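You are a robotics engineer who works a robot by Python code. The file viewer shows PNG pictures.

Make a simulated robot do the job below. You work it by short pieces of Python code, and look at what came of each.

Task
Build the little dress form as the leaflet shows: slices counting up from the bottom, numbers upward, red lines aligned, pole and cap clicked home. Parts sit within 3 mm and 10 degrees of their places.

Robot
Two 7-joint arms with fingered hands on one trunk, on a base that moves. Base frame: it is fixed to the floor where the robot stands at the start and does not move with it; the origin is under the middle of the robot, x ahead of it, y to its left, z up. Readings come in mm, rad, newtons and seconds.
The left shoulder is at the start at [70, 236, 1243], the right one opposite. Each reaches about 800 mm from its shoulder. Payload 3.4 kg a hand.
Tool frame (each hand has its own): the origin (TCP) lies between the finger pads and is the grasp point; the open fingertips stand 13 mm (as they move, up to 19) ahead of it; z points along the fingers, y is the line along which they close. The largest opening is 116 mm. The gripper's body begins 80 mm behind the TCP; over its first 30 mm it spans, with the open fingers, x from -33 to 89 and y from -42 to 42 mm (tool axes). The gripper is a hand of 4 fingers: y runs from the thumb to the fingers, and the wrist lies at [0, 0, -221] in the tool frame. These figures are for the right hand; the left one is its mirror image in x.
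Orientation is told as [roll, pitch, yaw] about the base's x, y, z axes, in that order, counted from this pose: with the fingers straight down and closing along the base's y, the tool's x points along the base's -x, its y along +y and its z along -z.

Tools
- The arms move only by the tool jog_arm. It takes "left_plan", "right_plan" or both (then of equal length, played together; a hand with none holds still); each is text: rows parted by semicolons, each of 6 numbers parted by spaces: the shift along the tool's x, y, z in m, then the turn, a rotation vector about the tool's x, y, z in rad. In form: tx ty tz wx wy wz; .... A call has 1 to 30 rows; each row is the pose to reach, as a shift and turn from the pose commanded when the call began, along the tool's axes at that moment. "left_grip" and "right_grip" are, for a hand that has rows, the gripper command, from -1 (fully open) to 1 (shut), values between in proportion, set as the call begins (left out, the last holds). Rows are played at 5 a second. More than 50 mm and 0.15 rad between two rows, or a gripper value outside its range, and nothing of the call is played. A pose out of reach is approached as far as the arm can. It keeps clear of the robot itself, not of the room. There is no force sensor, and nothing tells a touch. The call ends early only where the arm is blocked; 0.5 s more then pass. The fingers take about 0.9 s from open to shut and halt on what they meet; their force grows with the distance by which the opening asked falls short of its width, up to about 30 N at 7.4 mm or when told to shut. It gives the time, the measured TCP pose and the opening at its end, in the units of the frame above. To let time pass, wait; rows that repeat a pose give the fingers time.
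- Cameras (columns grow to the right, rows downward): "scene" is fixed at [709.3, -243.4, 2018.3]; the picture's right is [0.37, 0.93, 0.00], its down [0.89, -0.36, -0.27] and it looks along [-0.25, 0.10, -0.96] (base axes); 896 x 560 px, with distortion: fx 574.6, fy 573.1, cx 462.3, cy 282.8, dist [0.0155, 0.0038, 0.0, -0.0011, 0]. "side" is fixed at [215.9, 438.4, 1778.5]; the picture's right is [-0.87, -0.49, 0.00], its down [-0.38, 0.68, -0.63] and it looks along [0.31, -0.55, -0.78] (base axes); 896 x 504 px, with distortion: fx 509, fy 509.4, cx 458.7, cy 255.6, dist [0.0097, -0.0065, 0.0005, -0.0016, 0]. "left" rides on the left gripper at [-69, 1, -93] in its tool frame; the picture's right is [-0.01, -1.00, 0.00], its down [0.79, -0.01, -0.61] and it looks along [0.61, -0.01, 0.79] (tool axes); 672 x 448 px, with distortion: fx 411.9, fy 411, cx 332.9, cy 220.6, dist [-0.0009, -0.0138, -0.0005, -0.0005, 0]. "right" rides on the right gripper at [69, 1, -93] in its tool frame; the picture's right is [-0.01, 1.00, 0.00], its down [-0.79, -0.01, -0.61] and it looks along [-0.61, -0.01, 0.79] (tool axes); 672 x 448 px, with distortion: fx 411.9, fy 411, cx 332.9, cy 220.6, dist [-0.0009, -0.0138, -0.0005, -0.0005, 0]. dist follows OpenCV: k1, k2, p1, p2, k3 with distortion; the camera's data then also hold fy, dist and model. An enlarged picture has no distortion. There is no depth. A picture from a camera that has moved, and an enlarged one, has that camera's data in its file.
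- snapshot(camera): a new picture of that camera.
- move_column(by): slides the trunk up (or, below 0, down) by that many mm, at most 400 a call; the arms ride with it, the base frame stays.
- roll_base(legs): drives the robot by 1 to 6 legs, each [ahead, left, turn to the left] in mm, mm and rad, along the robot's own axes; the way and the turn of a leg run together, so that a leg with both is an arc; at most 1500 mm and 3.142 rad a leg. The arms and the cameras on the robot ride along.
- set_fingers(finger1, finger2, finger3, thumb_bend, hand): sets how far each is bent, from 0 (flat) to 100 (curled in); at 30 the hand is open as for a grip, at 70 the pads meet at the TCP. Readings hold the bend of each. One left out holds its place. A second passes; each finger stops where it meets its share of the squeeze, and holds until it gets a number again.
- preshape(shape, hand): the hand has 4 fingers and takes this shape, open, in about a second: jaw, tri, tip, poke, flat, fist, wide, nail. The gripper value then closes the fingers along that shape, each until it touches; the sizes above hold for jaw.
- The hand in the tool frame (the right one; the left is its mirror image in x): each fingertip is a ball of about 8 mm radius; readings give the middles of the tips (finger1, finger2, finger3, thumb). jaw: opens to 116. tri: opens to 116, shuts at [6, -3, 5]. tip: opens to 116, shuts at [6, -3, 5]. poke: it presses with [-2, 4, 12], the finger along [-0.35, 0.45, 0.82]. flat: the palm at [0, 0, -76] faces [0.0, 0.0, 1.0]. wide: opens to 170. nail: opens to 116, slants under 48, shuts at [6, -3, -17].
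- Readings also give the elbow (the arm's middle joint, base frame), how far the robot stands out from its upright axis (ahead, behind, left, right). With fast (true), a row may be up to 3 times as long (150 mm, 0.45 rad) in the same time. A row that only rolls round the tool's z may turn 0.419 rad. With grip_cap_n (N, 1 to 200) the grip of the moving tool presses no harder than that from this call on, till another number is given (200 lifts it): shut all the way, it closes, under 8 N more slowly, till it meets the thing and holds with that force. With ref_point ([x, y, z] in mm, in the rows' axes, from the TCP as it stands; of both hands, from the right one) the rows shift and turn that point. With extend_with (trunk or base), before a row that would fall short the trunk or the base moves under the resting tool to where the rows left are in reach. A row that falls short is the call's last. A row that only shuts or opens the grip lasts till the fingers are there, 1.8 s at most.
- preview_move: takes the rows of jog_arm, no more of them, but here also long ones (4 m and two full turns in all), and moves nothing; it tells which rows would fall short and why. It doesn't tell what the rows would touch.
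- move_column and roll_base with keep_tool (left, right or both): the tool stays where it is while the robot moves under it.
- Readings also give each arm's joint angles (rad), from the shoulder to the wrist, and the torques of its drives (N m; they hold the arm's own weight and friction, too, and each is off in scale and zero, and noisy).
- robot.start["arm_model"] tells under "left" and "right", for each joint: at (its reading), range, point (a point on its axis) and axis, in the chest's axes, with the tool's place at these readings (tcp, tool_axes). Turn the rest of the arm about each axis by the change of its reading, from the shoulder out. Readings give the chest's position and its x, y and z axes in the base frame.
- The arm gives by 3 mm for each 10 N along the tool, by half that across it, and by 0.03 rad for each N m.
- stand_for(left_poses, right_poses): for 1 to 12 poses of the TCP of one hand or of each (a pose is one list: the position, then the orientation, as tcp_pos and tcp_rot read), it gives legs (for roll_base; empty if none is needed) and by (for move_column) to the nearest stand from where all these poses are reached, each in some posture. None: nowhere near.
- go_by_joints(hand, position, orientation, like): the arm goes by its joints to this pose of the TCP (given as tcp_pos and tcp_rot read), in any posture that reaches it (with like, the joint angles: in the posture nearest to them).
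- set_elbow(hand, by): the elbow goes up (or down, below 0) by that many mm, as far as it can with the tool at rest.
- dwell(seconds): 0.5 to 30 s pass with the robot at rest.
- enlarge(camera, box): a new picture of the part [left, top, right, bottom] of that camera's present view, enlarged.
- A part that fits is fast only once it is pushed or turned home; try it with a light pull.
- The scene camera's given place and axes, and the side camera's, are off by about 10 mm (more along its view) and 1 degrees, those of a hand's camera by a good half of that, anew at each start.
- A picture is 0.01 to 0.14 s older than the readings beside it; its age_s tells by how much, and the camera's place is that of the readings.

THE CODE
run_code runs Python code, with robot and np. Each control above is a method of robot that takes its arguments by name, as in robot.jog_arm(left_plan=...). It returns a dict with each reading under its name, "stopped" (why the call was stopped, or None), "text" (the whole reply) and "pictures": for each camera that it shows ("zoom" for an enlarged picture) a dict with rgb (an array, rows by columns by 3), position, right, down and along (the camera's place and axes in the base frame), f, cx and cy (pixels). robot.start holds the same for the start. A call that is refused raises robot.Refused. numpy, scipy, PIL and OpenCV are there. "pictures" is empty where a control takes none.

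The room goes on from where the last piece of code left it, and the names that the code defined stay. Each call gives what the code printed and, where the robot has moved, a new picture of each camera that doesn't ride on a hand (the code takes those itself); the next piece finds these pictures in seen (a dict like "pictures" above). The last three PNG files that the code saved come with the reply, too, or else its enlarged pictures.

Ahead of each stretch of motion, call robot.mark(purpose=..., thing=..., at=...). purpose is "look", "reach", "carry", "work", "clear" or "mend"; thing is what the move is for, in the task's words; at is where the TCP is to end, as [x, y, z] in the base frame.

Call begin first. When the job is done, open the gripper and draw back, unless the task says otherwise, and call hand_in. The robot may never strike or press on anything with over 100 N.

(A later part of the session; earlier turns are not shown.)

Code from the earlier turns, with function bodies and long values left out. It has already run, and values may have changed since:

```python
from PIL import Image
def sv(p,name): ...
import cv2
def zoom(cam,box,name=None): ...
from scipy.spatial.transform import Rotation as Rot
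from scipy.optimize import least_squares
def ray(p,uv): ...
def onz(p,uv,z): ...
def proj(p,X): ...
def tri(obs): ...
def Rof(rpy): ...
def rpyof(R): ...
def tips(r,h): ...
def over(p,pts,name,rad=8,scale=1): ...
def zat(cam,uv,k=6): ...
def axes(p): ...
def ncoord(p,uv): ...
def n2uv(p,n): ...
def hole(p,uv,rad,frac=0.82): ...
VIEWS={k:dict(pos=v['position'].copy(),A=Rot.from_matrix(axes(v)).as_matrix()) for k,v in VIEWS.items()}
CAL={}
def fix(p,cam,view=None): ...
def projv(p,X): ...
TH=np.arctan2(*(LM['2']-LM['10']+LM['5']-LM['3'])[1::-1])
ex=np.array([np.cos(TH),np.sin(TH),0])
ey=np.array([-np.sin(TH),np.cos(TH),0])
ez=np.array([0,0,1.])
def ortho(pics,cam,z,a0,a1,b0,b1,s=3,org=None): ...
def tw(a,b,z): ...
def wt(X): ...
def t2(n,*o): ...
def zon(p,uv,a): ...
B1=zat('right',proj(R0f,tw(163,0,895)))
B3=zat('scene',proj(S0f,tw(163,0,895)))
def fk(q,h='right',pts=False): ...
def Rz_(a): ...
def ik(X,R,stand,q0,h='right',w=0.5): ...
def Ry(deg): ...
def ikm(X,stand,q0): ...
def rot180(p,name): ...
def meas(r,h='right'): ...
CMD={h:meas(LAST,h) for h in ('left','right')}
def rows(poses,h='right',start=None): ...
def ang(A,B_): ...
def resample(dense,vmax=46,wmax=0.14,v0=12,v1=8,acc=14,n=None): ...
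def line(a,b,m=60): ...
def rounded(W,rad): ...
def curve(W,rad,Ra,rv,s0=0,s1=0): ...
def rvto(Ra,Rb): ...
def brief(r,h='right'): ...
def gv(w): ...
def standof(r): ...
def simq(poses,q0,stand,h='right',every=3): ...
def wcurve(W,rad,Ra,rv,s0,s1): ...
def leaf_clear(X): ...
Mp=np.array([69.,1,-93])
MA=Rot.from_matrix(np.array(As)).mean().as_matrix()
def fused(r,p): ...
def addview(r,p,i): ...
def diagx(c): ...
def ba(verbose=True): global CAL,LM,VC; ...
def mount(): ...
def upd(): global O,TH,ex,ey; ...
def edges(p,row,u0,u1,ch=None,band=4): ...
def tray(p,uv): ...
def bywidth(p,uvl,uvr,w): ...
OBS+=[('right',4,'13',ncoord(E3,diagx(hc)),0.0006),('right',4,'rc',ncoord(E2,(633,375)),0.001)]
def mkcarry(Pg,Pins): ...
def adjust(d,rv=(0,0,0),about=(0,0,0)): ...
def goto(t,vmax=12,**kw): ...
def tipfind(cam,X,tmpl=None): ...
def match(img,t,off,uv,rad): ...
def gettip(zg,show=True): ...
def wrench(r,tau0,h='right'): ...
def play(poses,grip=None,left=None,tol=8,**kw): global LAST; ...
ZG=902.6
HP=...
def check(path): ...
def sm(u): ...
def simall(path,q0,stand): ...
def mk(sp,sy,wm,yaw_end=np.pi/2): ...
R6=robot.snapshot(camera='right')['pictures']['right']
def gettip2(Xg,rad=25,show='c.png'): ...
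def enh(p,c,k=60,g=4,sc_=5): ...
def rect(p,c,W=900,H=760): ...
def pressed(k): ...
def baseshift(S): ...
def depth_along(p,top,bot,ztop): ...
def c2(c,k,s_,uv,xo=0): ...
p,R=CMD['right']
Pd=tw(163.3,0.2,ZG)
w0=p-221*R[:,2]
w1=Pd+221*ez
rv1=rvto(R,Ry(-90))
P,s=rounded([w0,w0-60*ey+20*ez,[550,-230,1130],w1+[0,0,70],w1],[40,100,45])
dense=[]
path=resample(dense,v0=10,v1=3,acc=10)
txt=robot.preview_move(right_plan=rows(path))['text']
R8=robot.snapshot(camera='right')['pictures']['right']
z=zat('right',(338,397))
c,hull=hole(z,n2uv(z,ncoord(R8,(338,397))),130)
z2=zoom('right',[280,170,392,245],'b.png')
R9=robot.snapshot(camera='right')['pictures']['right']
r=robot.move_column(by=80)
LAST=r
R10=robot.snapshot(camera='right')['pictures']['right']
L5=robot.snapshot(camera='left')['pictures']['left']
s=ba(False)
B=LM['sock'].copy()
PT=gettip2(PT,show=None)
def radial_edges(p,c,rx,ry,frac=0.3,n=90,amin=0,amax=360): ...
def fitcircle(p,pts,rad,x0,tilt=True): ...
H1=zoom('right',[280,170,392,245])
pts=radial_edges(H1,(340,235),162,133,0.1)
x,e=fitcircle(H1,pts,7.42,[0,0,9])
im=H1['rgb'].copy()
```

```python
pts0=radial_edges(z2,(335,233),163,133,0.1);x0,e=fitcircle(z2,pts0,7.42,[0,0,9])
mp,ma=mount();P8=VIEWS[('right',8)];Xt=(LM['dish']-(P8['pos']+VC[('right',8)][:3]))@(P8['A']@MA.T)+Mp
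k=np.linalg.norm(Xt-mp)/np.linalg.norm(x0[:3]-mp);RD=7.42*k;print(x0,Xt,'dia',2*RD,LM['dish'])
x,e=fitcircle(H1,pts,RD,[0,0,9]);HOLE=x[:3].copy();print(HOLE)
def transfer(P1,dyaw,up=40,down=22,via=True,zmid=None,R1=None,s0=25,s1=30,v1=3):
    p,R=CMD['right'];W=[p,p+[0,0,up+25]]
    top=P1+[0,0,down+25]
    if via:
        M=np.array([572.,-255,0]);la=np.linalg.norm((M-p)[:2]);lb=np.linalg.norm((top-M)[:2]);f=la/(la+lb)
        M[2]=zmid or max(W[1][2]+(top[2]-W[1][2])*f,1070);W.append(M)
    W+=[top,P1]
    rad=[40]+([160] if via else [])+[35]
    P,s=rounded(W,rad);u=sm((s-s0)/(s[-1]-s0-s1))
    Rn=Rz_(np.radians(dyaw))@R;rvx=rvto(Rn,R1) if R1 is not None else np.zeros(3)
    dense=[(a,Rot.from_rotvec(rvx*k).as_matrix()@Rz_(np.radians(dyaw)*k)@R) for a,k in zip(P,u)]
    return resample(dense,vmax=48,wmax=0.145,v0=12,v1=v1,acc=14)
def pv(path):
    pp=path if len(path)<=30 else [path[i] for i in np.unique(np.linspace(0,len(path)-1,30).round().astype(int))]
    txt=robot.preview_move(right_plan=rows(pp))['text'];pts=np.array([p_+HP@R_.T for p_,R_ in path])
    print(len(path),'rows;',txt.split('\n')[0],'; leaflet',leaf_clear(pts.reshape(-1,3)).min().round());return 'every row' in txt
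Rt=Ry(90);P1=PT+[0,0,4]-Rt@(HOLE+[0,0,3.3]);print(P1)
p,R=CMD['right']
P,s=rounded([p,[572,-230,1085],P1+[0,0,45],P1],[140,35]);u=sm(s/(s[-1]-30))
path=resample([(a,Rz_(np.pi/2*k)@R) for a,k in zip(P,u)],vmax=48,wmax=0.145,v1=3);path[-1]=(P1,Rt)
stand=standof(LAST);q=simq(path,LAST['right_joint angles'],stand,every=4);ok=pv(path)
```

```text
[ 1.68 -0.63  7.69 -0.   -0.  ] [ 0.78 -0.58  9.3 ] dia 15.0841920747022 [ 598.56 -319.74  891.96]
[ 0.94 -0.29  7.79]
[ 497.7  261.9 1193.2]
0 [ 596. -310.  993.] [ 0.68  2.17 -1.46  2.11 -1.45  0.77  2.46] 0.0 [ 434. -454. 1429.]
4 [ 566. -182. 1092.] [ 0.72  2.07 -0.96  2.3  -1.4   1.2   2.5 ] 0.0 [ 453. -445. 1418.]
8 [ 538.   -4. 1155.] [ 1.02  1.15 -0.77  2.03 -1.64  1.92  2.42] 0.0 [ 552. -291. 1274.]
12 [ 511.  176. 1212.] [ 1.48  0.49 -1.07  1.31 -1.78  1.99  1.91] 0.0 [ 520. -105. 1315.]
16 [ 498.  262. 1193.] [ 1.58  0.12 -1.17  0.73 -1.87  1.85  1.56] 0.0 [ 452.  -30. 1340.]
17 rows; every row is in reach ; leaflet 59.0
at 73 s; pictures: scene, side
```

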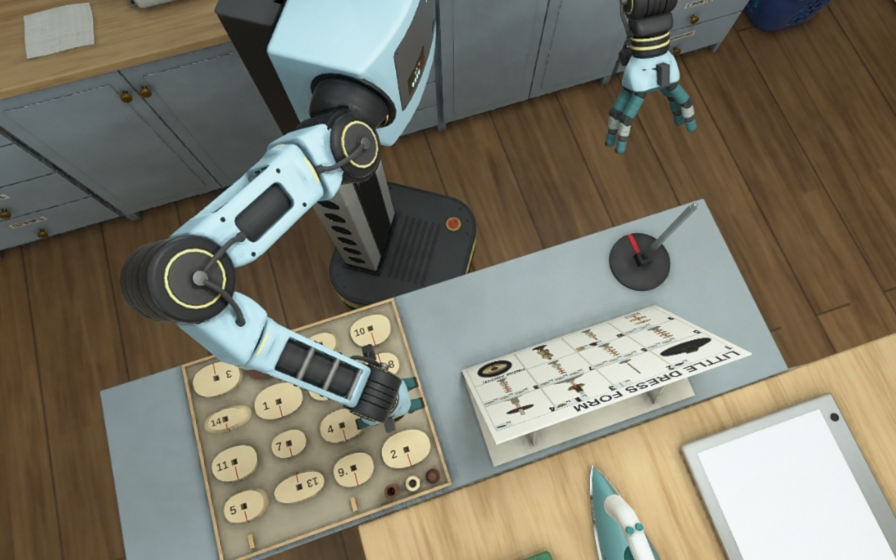

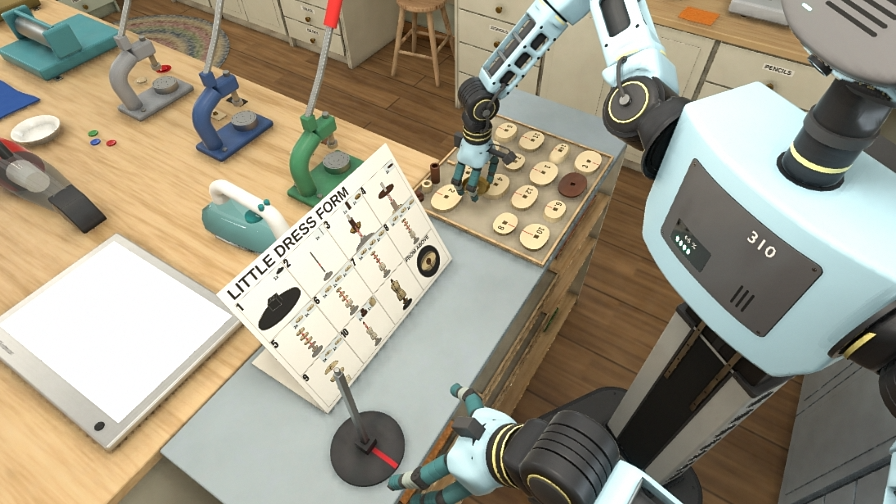

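```python
P1=P1+[0,0,2]
P,s=rounded([p,[572,-230,1085],P1+[0,0,40],P1],[140,30]);u=sm(s/(s[-1]-30))
rvx=rvto(Rz_(np.pi/2)@R,Rt)
path=resample([(a,Rot.from_rotvec(rvx*k).as_matrix()@Rz_(np.pi/2*k)@R) for a,k in zip(P,u)],vmax=48,wmax=0.145,v1=1.5,acc=8)
LT0=zoom('left',[278,280,390,355])
robot.mark(purpose='carry',thing='brass dish',at=[float(v) for v in P1])
r=play(path);print(r['right_fingertips'],r['right_elbow'])
R11=robot.snapshot(camera='right')['pictures']['right'];L6=robot.snapshot(camera='left')['pictures']['left']
Image.fromarray(np.hstack([R11['rgb'],L6['rgb']])).save('a.png')
LZ=zoom('left',[258,280,408,380],'b.png');H2=zoom('right',[280,150,392,225],'c.png')
```

```text
right t 78.6 stop None pos [ 497.3  262.5 1193.6] err [-0.4  0.6 -1.6] rerr [0.   0.06 0.1 ] open 48.6 q [ 1.67  0.17 -1.4   0.78 -1.63  1.77  1.6 ] chest z 1324.2
[[18.8, 31.5, 4.4], [-18.9, 31.1, 4.4], [-19.3, -32.9, 3.0], [18.4, -32.5, 2.9]] [461.6, -40.1, 1357.8]
at 79 s; pictures: scene, side, a.png, b.png, c.png
```

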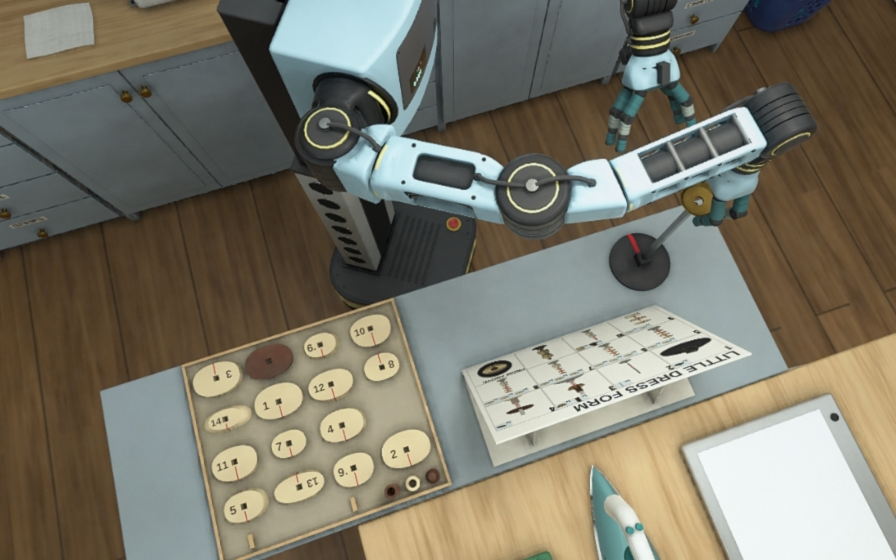

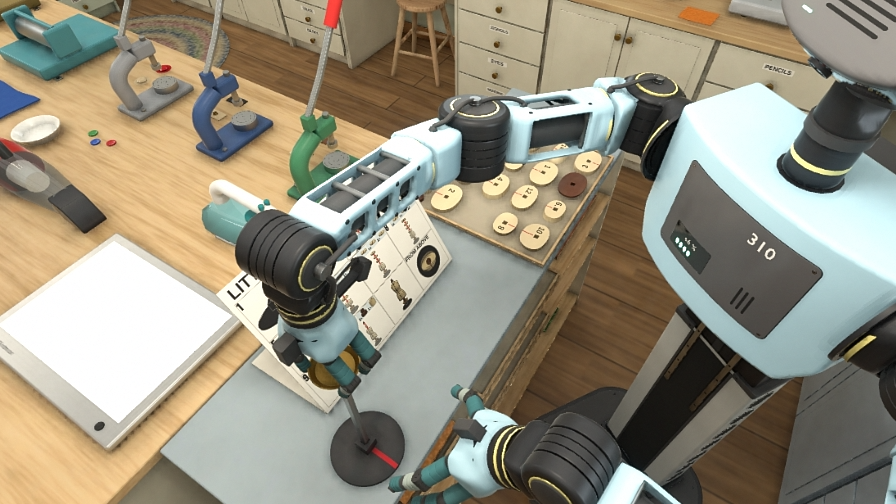

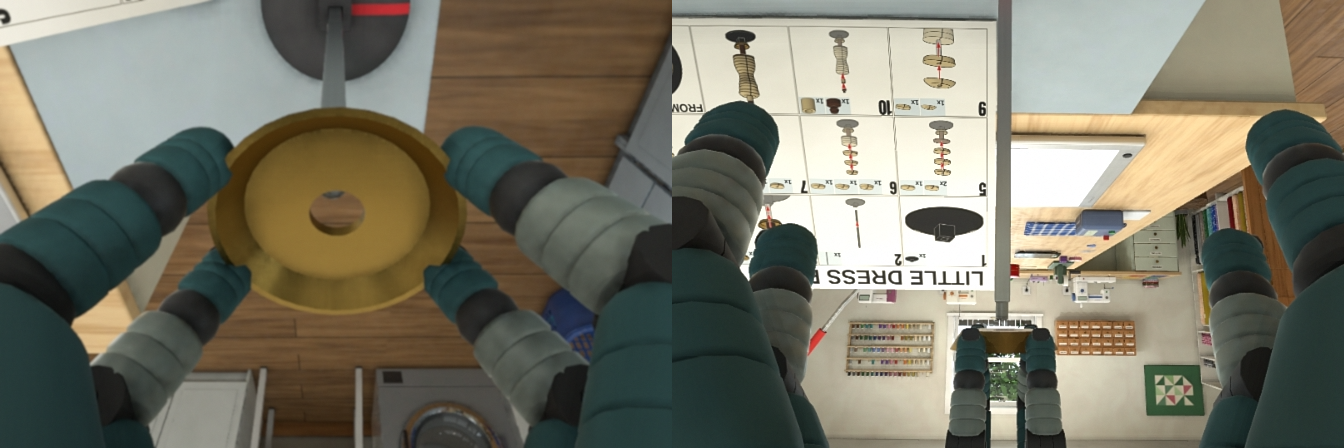

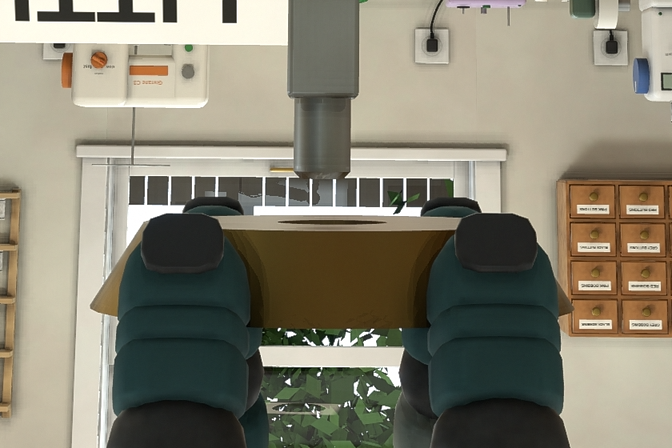

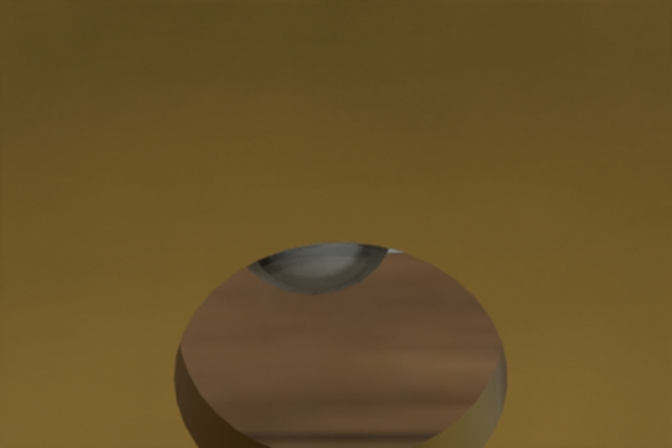

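```python
p,R=CMD['right'];d=1.1*ex-1.35*ey
r=play([(p+d*f-k*ez,R) for f,k in ((0.6,2),(1,5),(1,9),(1,12.5),(1,14.3),(1,15))])
LZ=zoom('left',[258,270,408,370],'b.png');H2=zoom('right',[280,175,392,250],'c.png');SZ=zat('scene',(696,203));sv(SZ,'a.png')
```

```text
right t 80.4 stop None pos [ 498.2  262.3 1177.1] err [-0.54  1.8  -3.1 ] rerr [0.   0.06 0.1 ] open 48.6 q [ 1.65  0.19 -1.41  0.81 -1.64  1.75  1.61] chest z 1324.2
at 80 s; pictures: scene, side, b.png, c.png, a.png
```

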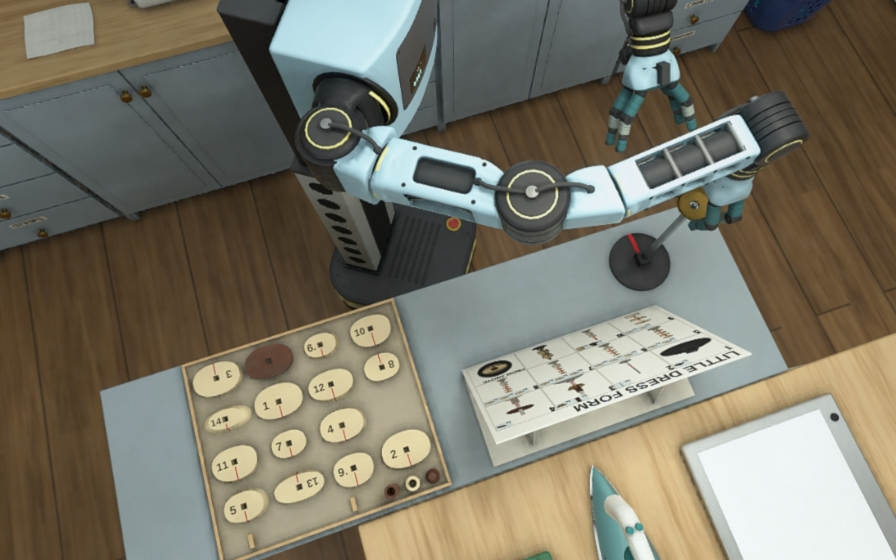

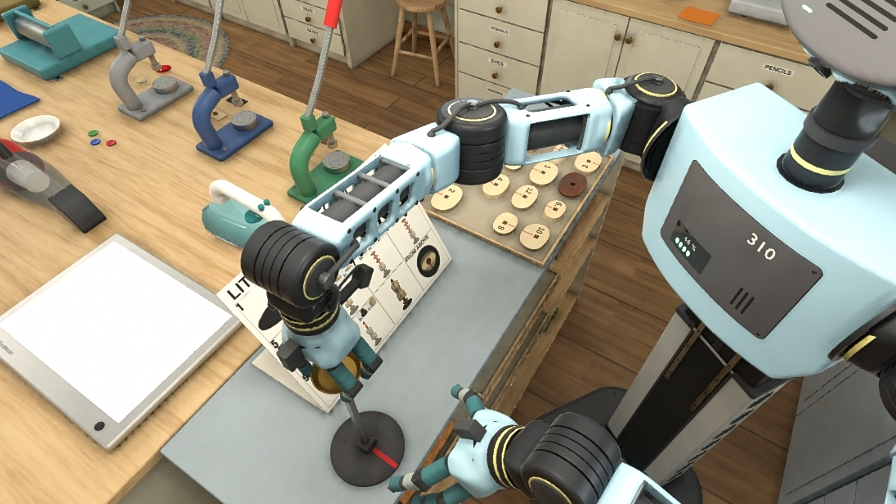

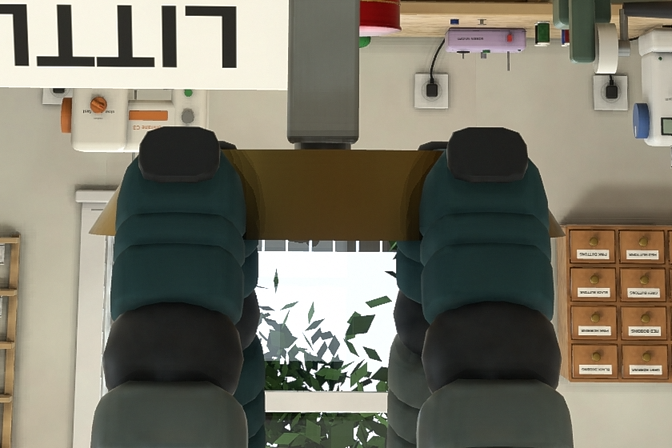

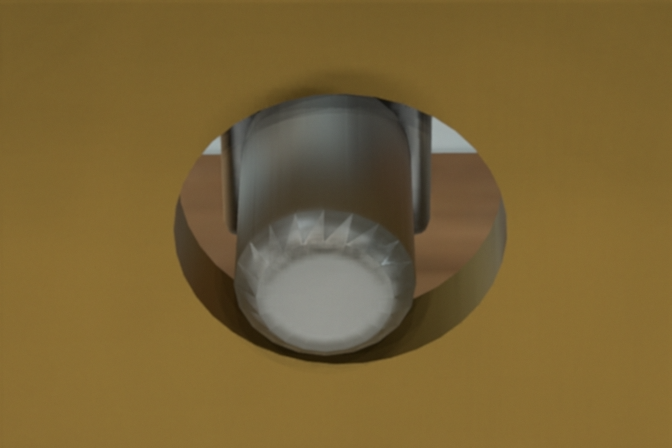

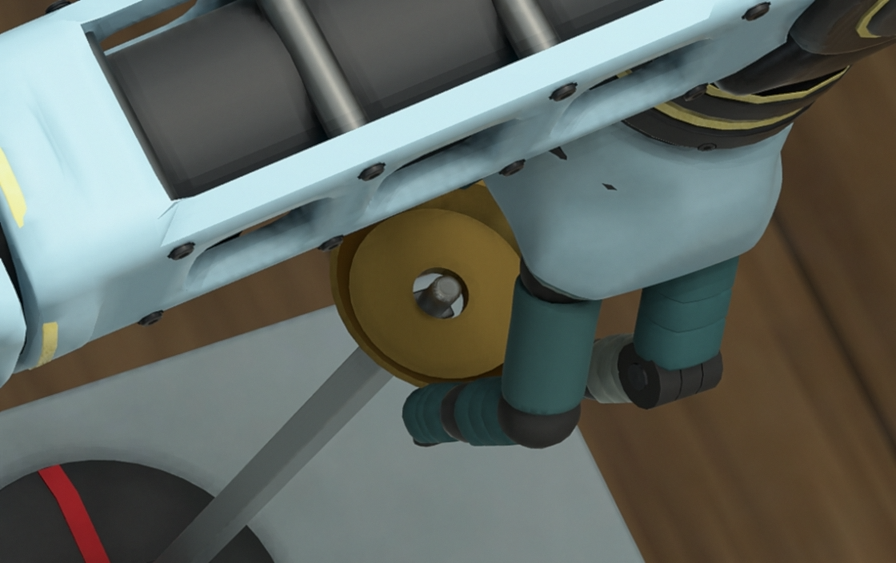

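```python
p,R=CMD['right'];d=0.7*ex-0.6*ey
r=play([(p+d,R)])
LZ=zoom('left',[258,270,408,370],'b.png');H2=zoom('right',[280,175,392,250],'c.png')
```

```text
right t 81.3 stop None pos [ 498.4  261.  1178.5] err [-1.01  1.13 -1.7 ] rerr [0.   0.06 0.1 ] open 48.6 q [ 1.65  0.2  -1.41  0.81 -1.64  1.75  1.61] chest z 1324.2
at 81 s; pictures: scene, side, b.png, c.png
```

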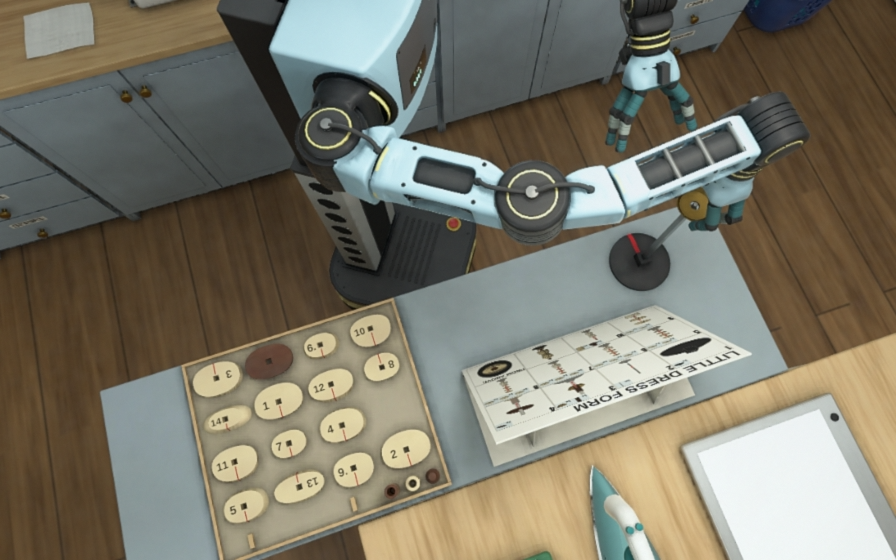

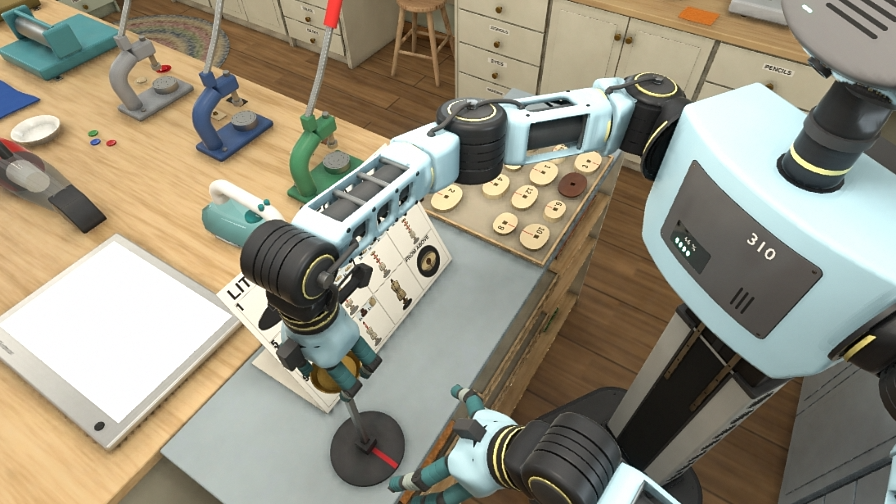

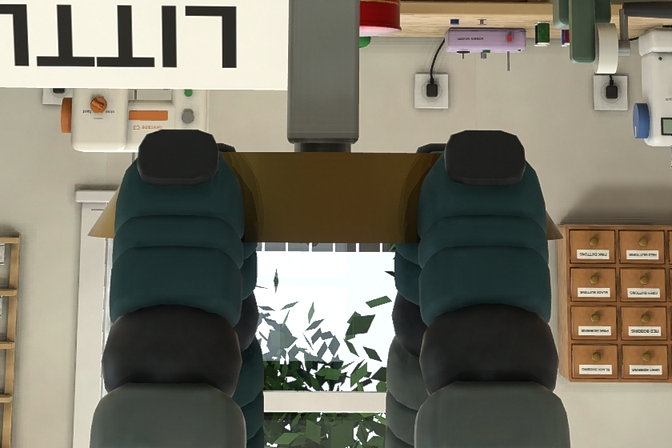

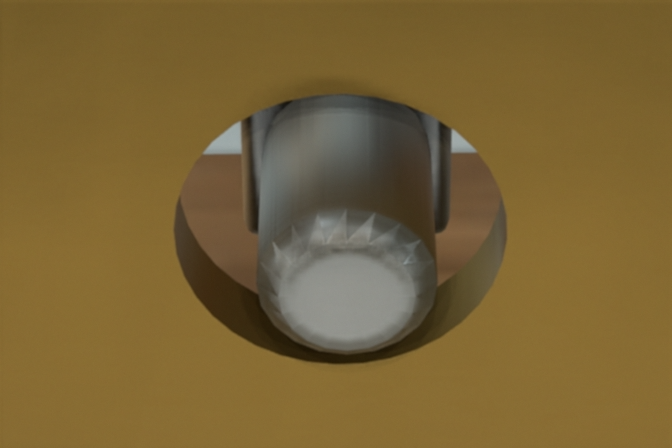

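```python
p,R=CMD['right'];p=p-0.1*ex-0.15*ey
robot.mark(purpose='carry',thing='brass dish',at=[float(v) for v in p-62*ez])
r=play([(p-k*ez,R) for k in (1,3,6)]);LZ=zoom('left',[258,255,408,355],'b.png');print(r['right_fingertips'])
```

```text
right t 82.5 stop None pos [ 498.5  261.6 1171.9] err [-0.8   1.87 -2.3 ] rerr [-0.11  0.06  0.1 ] open 48.6 q [ 1.64  0.2  -1.41  0.82 -1.64  1.74  1.61] chest z 1324.2
[[18.8, 31.5, 4.4], [-18.9, 31.1, 4.4], [-19.3, -32.9, 3.0], [18.4, -32.5, 2.9]]
at 83 s; pictures: scene, side, b.png
```

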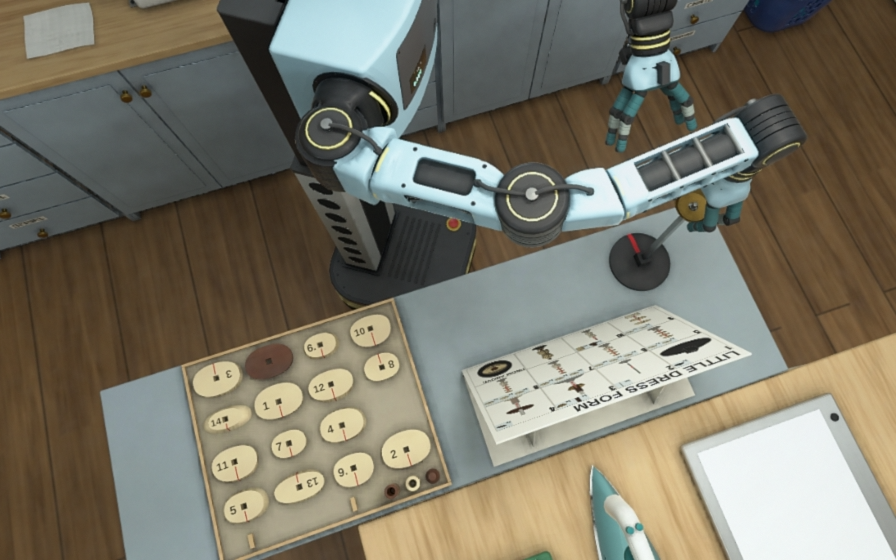

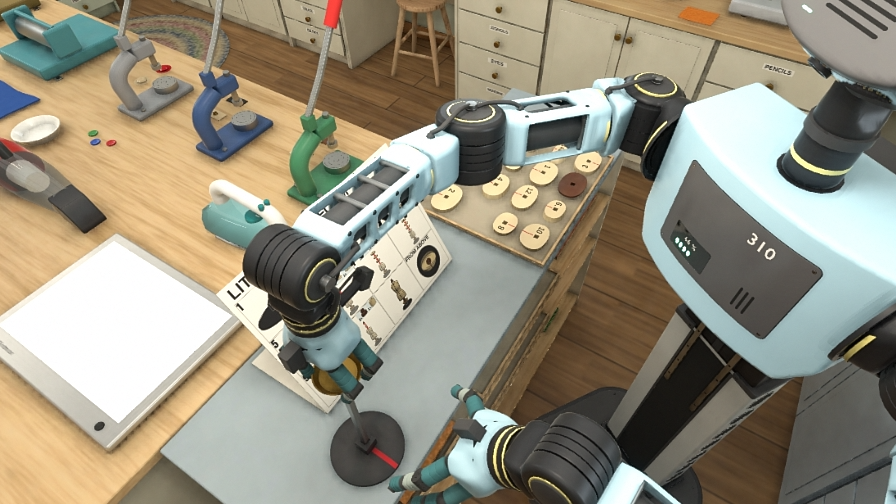

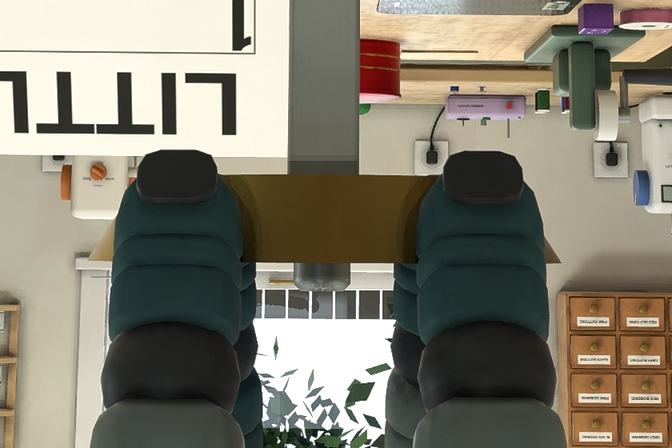

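```python
p,R=CMD['right']
r=play([(p-k*ez,R) for k in (7,19,33,45,52,55)]);print(r['right_fingertips'])
H2=robot.snapshot(camera='right')['pictures']['right']
robot.mark(purpose='clear',thing='brass dish',at=[float(v) for v in CMD['right'][0]])
r=play([CMD['right']],grip=gv(70))
H3=robot.snapshot(camera='right')['pictures']['right'];Image.fromarray(np.hstack([H2['rgb'],H3['rgb']])).save('a.png')
SB4=zat('side',(360,435));sv(SB4,'b.png');LZ=zoom('left',[258,255,408,355],'c.png')
```

```text
right t 84.4 stop None pos [ 499.2  260.7 1117.7] err [-0.1   0.97 -1.5 ] rerr [0.   0.06 0.1 ] open 48.3 q [ 1.54  0.22 -1.44  0.87 -1.67  1.65  1.63] chest z 1324.2
[[18.8, 31.5, 4.4], [-18.9, 31.1, 4.4], [-19.3, -32.9, 3.0], [18.1, -31.6, 4.1]]
right t 85.5 stop None pos [ 499.2  260.8 1118. ] err [-0.1   1.07 -1.2 ] rerr [0.   0.06 0.1 ] open 69.8 q [ 1.54  0.22 -1.44  0.87 -1.67  1.65  1.63] chest z 1324.2
at 86 s; pictures: scene, side, a.png, b.png, c.png
```

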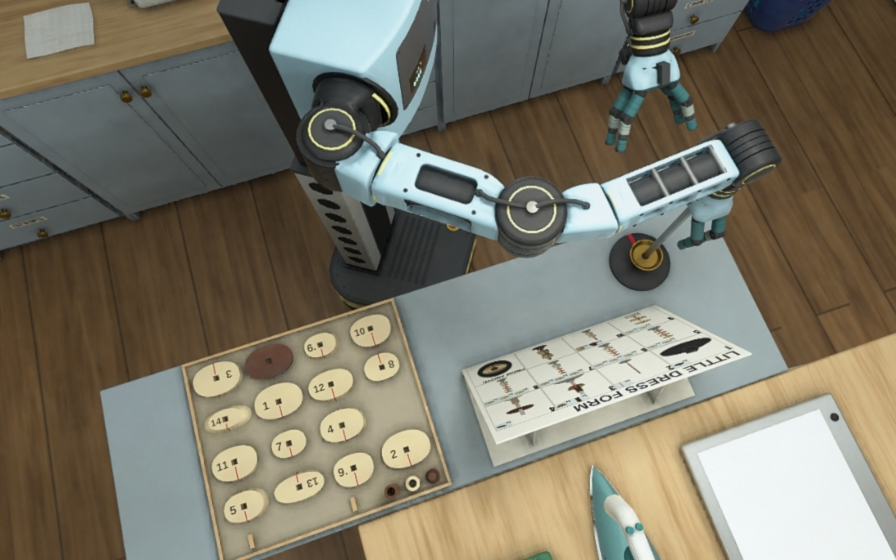

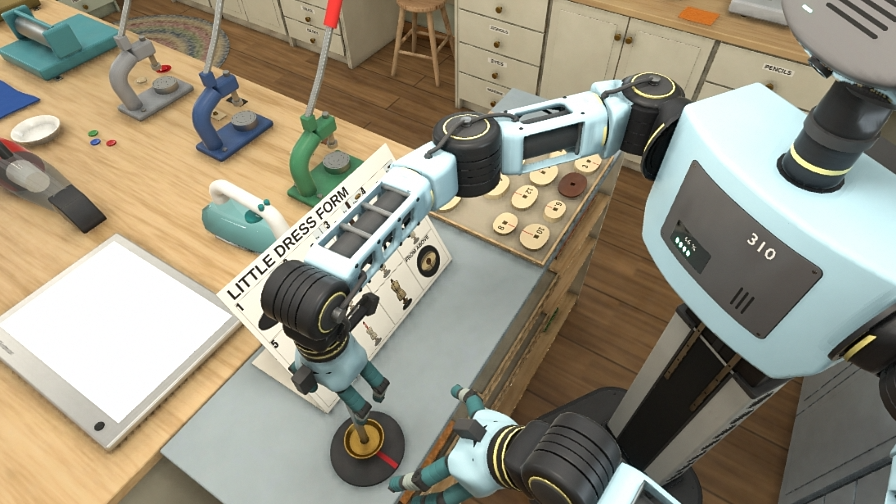

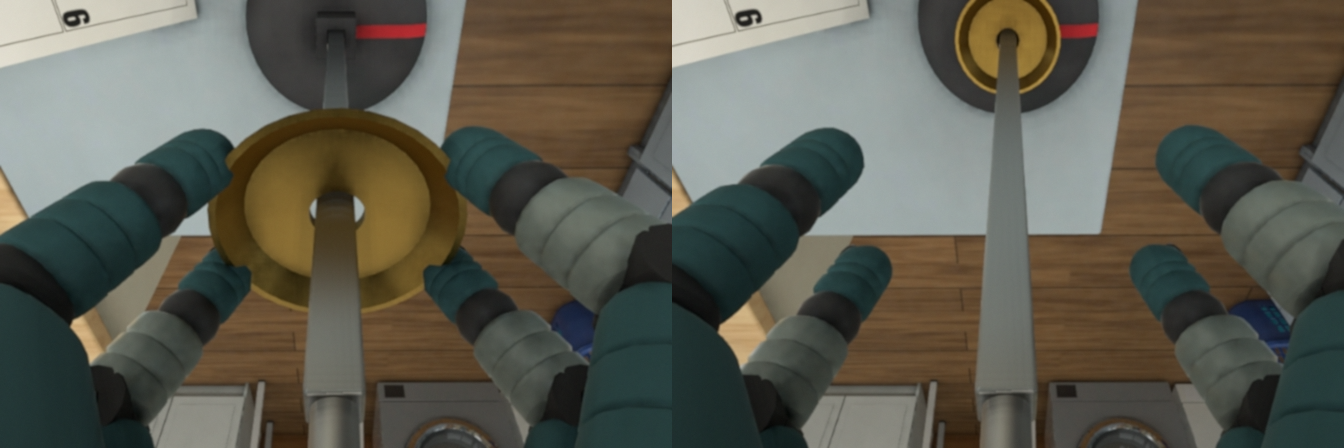

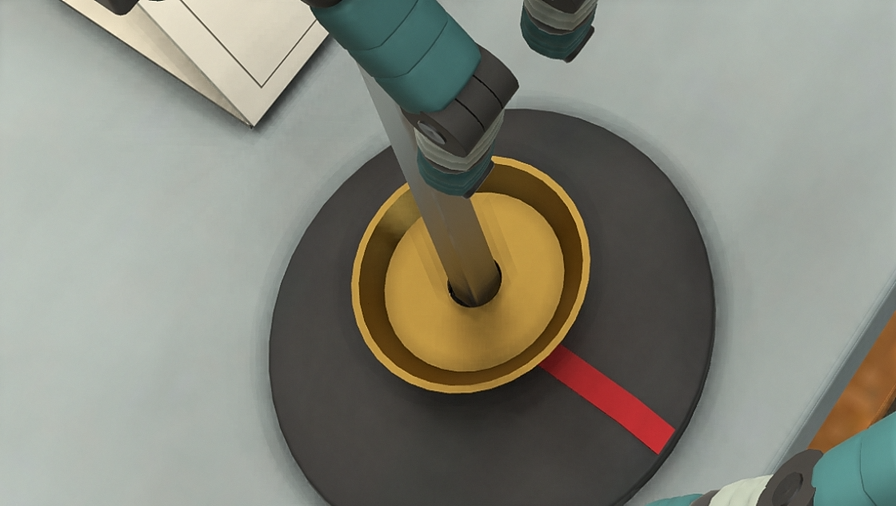

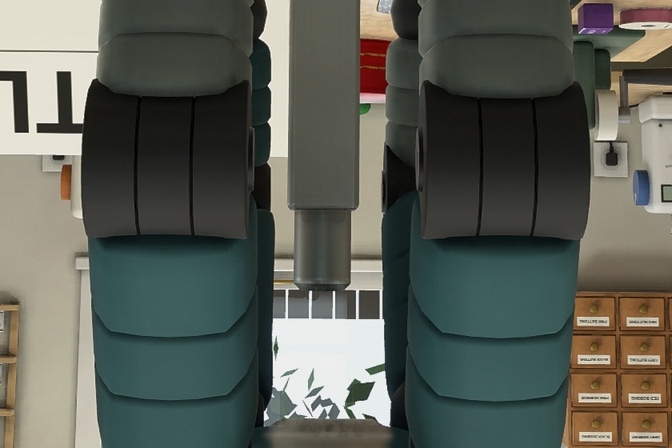

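```python
robot.mark(purpose='reach',thing='dark tube',at=[float(v) for v in tw(306,-43.6,934)])
r=robot.preshape(shape='tri',hand='right');LAST=r;print(r['right_fingertips'],r['right_opening'],r['right_bend'])
sv(robot.snapshot(camera='right')['pictures']['right'],'a.png')
```

```text
[[19.1, 65.6, 5.6], [-18.7, 65.4, 4.9], [-18.8, -65.3, 5.1], [18.6, -65.0, 4.8]] 114.5 [30.0, 30.0, 30.0, 31.0]
at 86 s; pictures: scene, side, a.png
```

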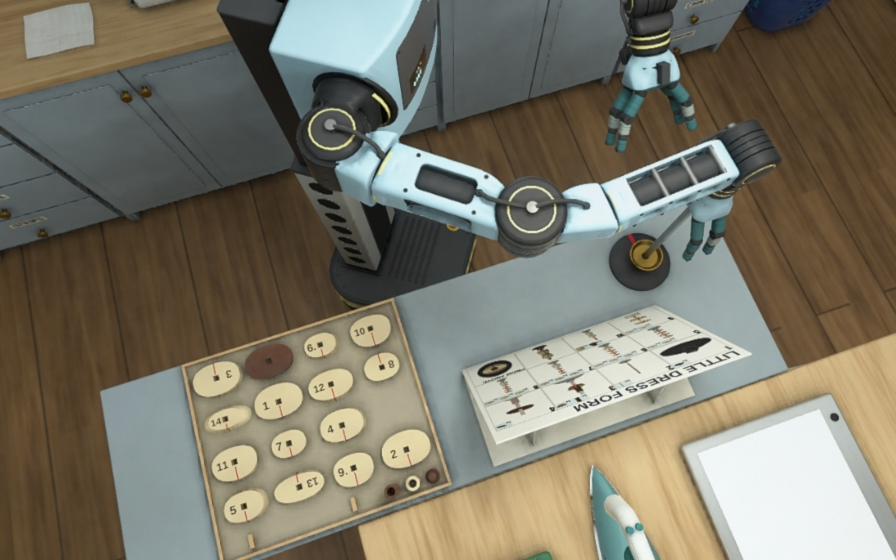

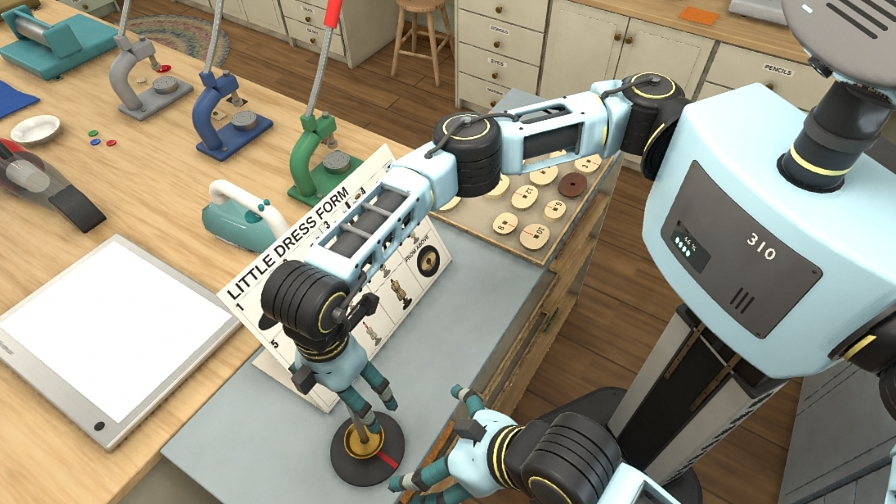

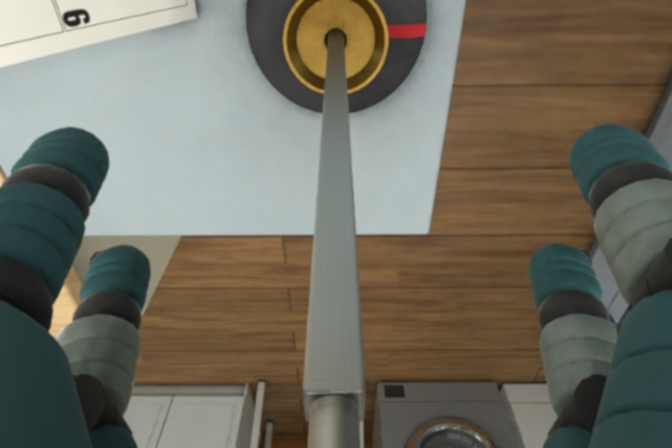

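```python
CMD['right']=(CMD['right'][0]+np.array([-0.3,0.9,-1.6]),CMD['right'][1])
def goback(P1,dyaw,R1,down=35,M=(565,-265,1075),v1=1.5):
    p,R=CMD['right']
    W=[p,p-90*ey+22*ez,np.array(M,float),P1+[0,0,down+25],P1]
    P,s=rounded(W,[60,160,35]);u=sm((s-55)/(s[-1]-55-down))
    Rn=Rz_(np.radians(dyaw))@R;rvx=rvto(Rn,R1);assert np.linalg.norm(rvx)<0.15
    return resample([(a,Rot.from_rotvec(rvx*k).as_matrix()@Rz_(np.radians(dyaw)*k)@R) for a,k in zip(P,u)],vmax=48,wmax=0.145,v0=12,v1=v1,acc=10)
Ptube=tw(306.06,-43.6,938.1)
Rt=Ry(90);P1=Ptube+[0,0,20]-Rt@np.array([3,-1.5,0.])
path=goback(P1,0,Rt,down=15,M=(560,-300,1075));assert pv(path)
robot.mark(purpose='reach',thing='dark tube',at=[float(v) for v in P1])
r=play(path,grip=gv(48));print(r['right_fingertips'],r['right_bend'])
R12=robot.snapshot(camera='right')['pictures']['right'];sv(R12,'a.png');X=gettip2(PT)
```

```text
21 rows; every row is in reach ; leaflet 70.0
right t 92.0 stop None pos [ 739.4 -368.1  956.1] err [ 1.72 -1.12 -2.  ] rerr [0.   0.06 0.1 ] open 48.3 q [ 1.35  1.83 -1.9   1.34 -1.38  1.06  0.44] chest z 1323.0
[[19.0, 32.0, 4.8], [-19.2, 33.0, 3.8], [-19.2, -31.4, 5.4], [18.9, -31.6, 4.6]] [54.0, 54.0, 53.0, 53.0]
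tip -0.6 -0.45 1178.1 gap 0.06
at 92 s; pictures: scene, side, a.png, c.png
```

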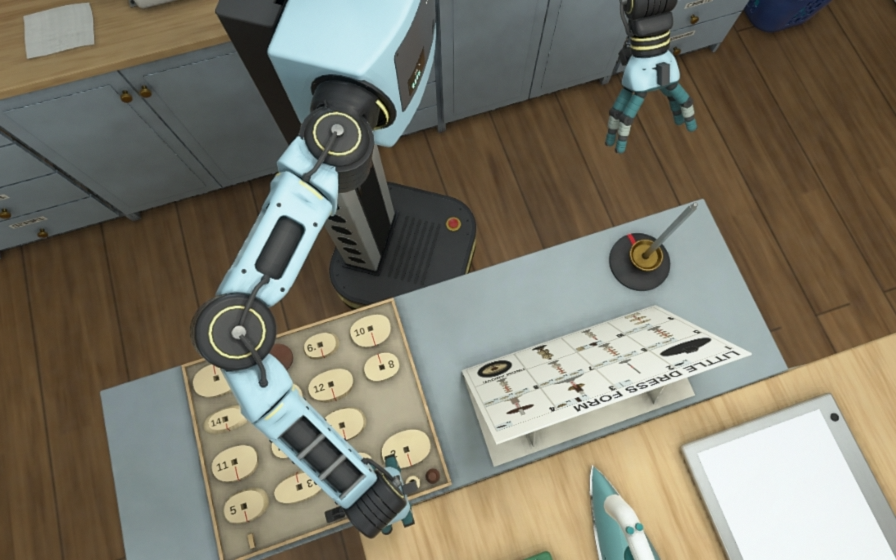

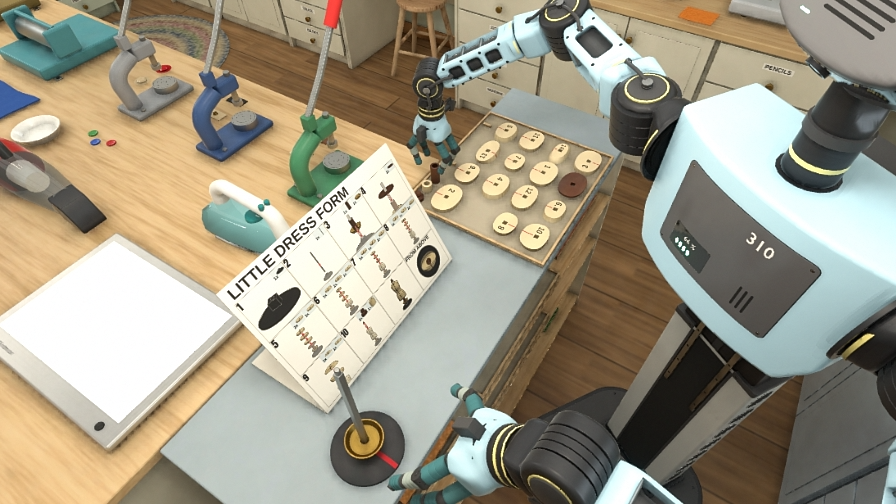

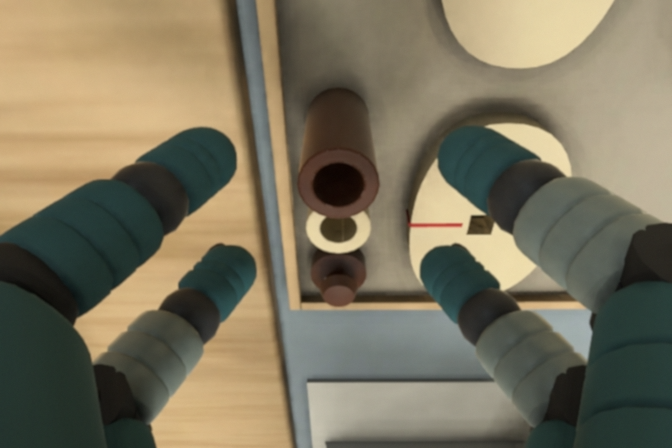

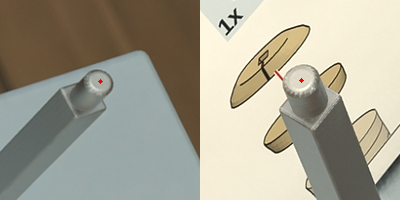

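```python
H1=zoom('right',[283,146,395,221]);pts=radial_edges(H1,(336,229),151,130,0.12)
x,e=fitcircle(H1,pts,7.54,[3,0,18],tilt=False);print('hole',x[:3],e)
pts2=radial_edges(H1,(336,226),243,208,0.08,amin=-20,amax=200);x2,e=fitcircle(H1,pts2,12.3,[3,0,18],tilt=False);print('outer',x2[:3],e)
im=H1['rgb'].copy();[cv2.circle(im,(int(u),int(v)),1,(0,255,0),-1) for u,v in np.r_[pts,pts2]];Image.fromarray(im).save('a.png')
Pf,Rf=fused(LAST,R12);print(Rf.T@(Ptube-Pf))
```

```text
hole [ 2.63  0.05 18.69] 0.0140620281637438
outer [ 0.62  0.04 21.94] 0.03534046475450392
[ 2.6   0.46 18.82]
at 92 s; pictures: a.png
```

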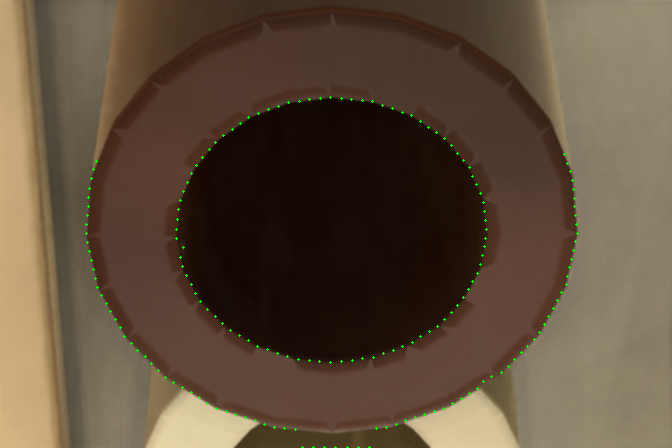

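```python
p,R=CMD['right'];P1=p+R@np.array([-16.4,0.05,22.7])
robot.mark(purpose='reach',thing='dark tube',at=[float(v) for v in P1])
r=play(resample(curve([p,P1+[0,0,12],P1],10,R,np.zeros(3)),vmax=12,v0=6,v1=2,acc=4),grip=gv(36))
H0=robot.snapshot(camera='right')['pictures']['right']
r=play([CMD['right']],grip=gv(19),grip_cap_n=10);print(r['right_fingertips'],r['right_bend'])
H1=robot.snapshot(camera='right')['pictures']['right'];Image.fromarray(np.hstack([H0['rgb'],H1['rgb']])).save('a.png')
sv(zat('side',(435,160)),'b.png')
```

```text
right t 93.3 stop None pos [ 740.3 -350.4  935.2] err [ 1.91  0.2  -0.2 ] rerr [0.01 0.17 0.1 ] open 34.9 q [ 1.33  1.77 -1.94  1.32 -1.35  1.    0.47] chest z 1323.0
right t 94.4 stop None pos [ 740.8 -349.9  935. ] err [ 2.41  0.7  -0.4 ] rerr [0.01 0.17 0.1 ] open 17.9 q [ 1.33  1.76 -1.94  1.32 -1.35  1.    0.47] chest z 1323.0
[[18.6, 19.3, 4.8], [-19.6, 16.4, 3.7], [-18.7, -15.9, 5.2], [18.8, -17.9, 4.8]] [62.0, 65.0, 65.0, 64.0]
at 94 s; pictures: scene, side, a.png, b.png
```

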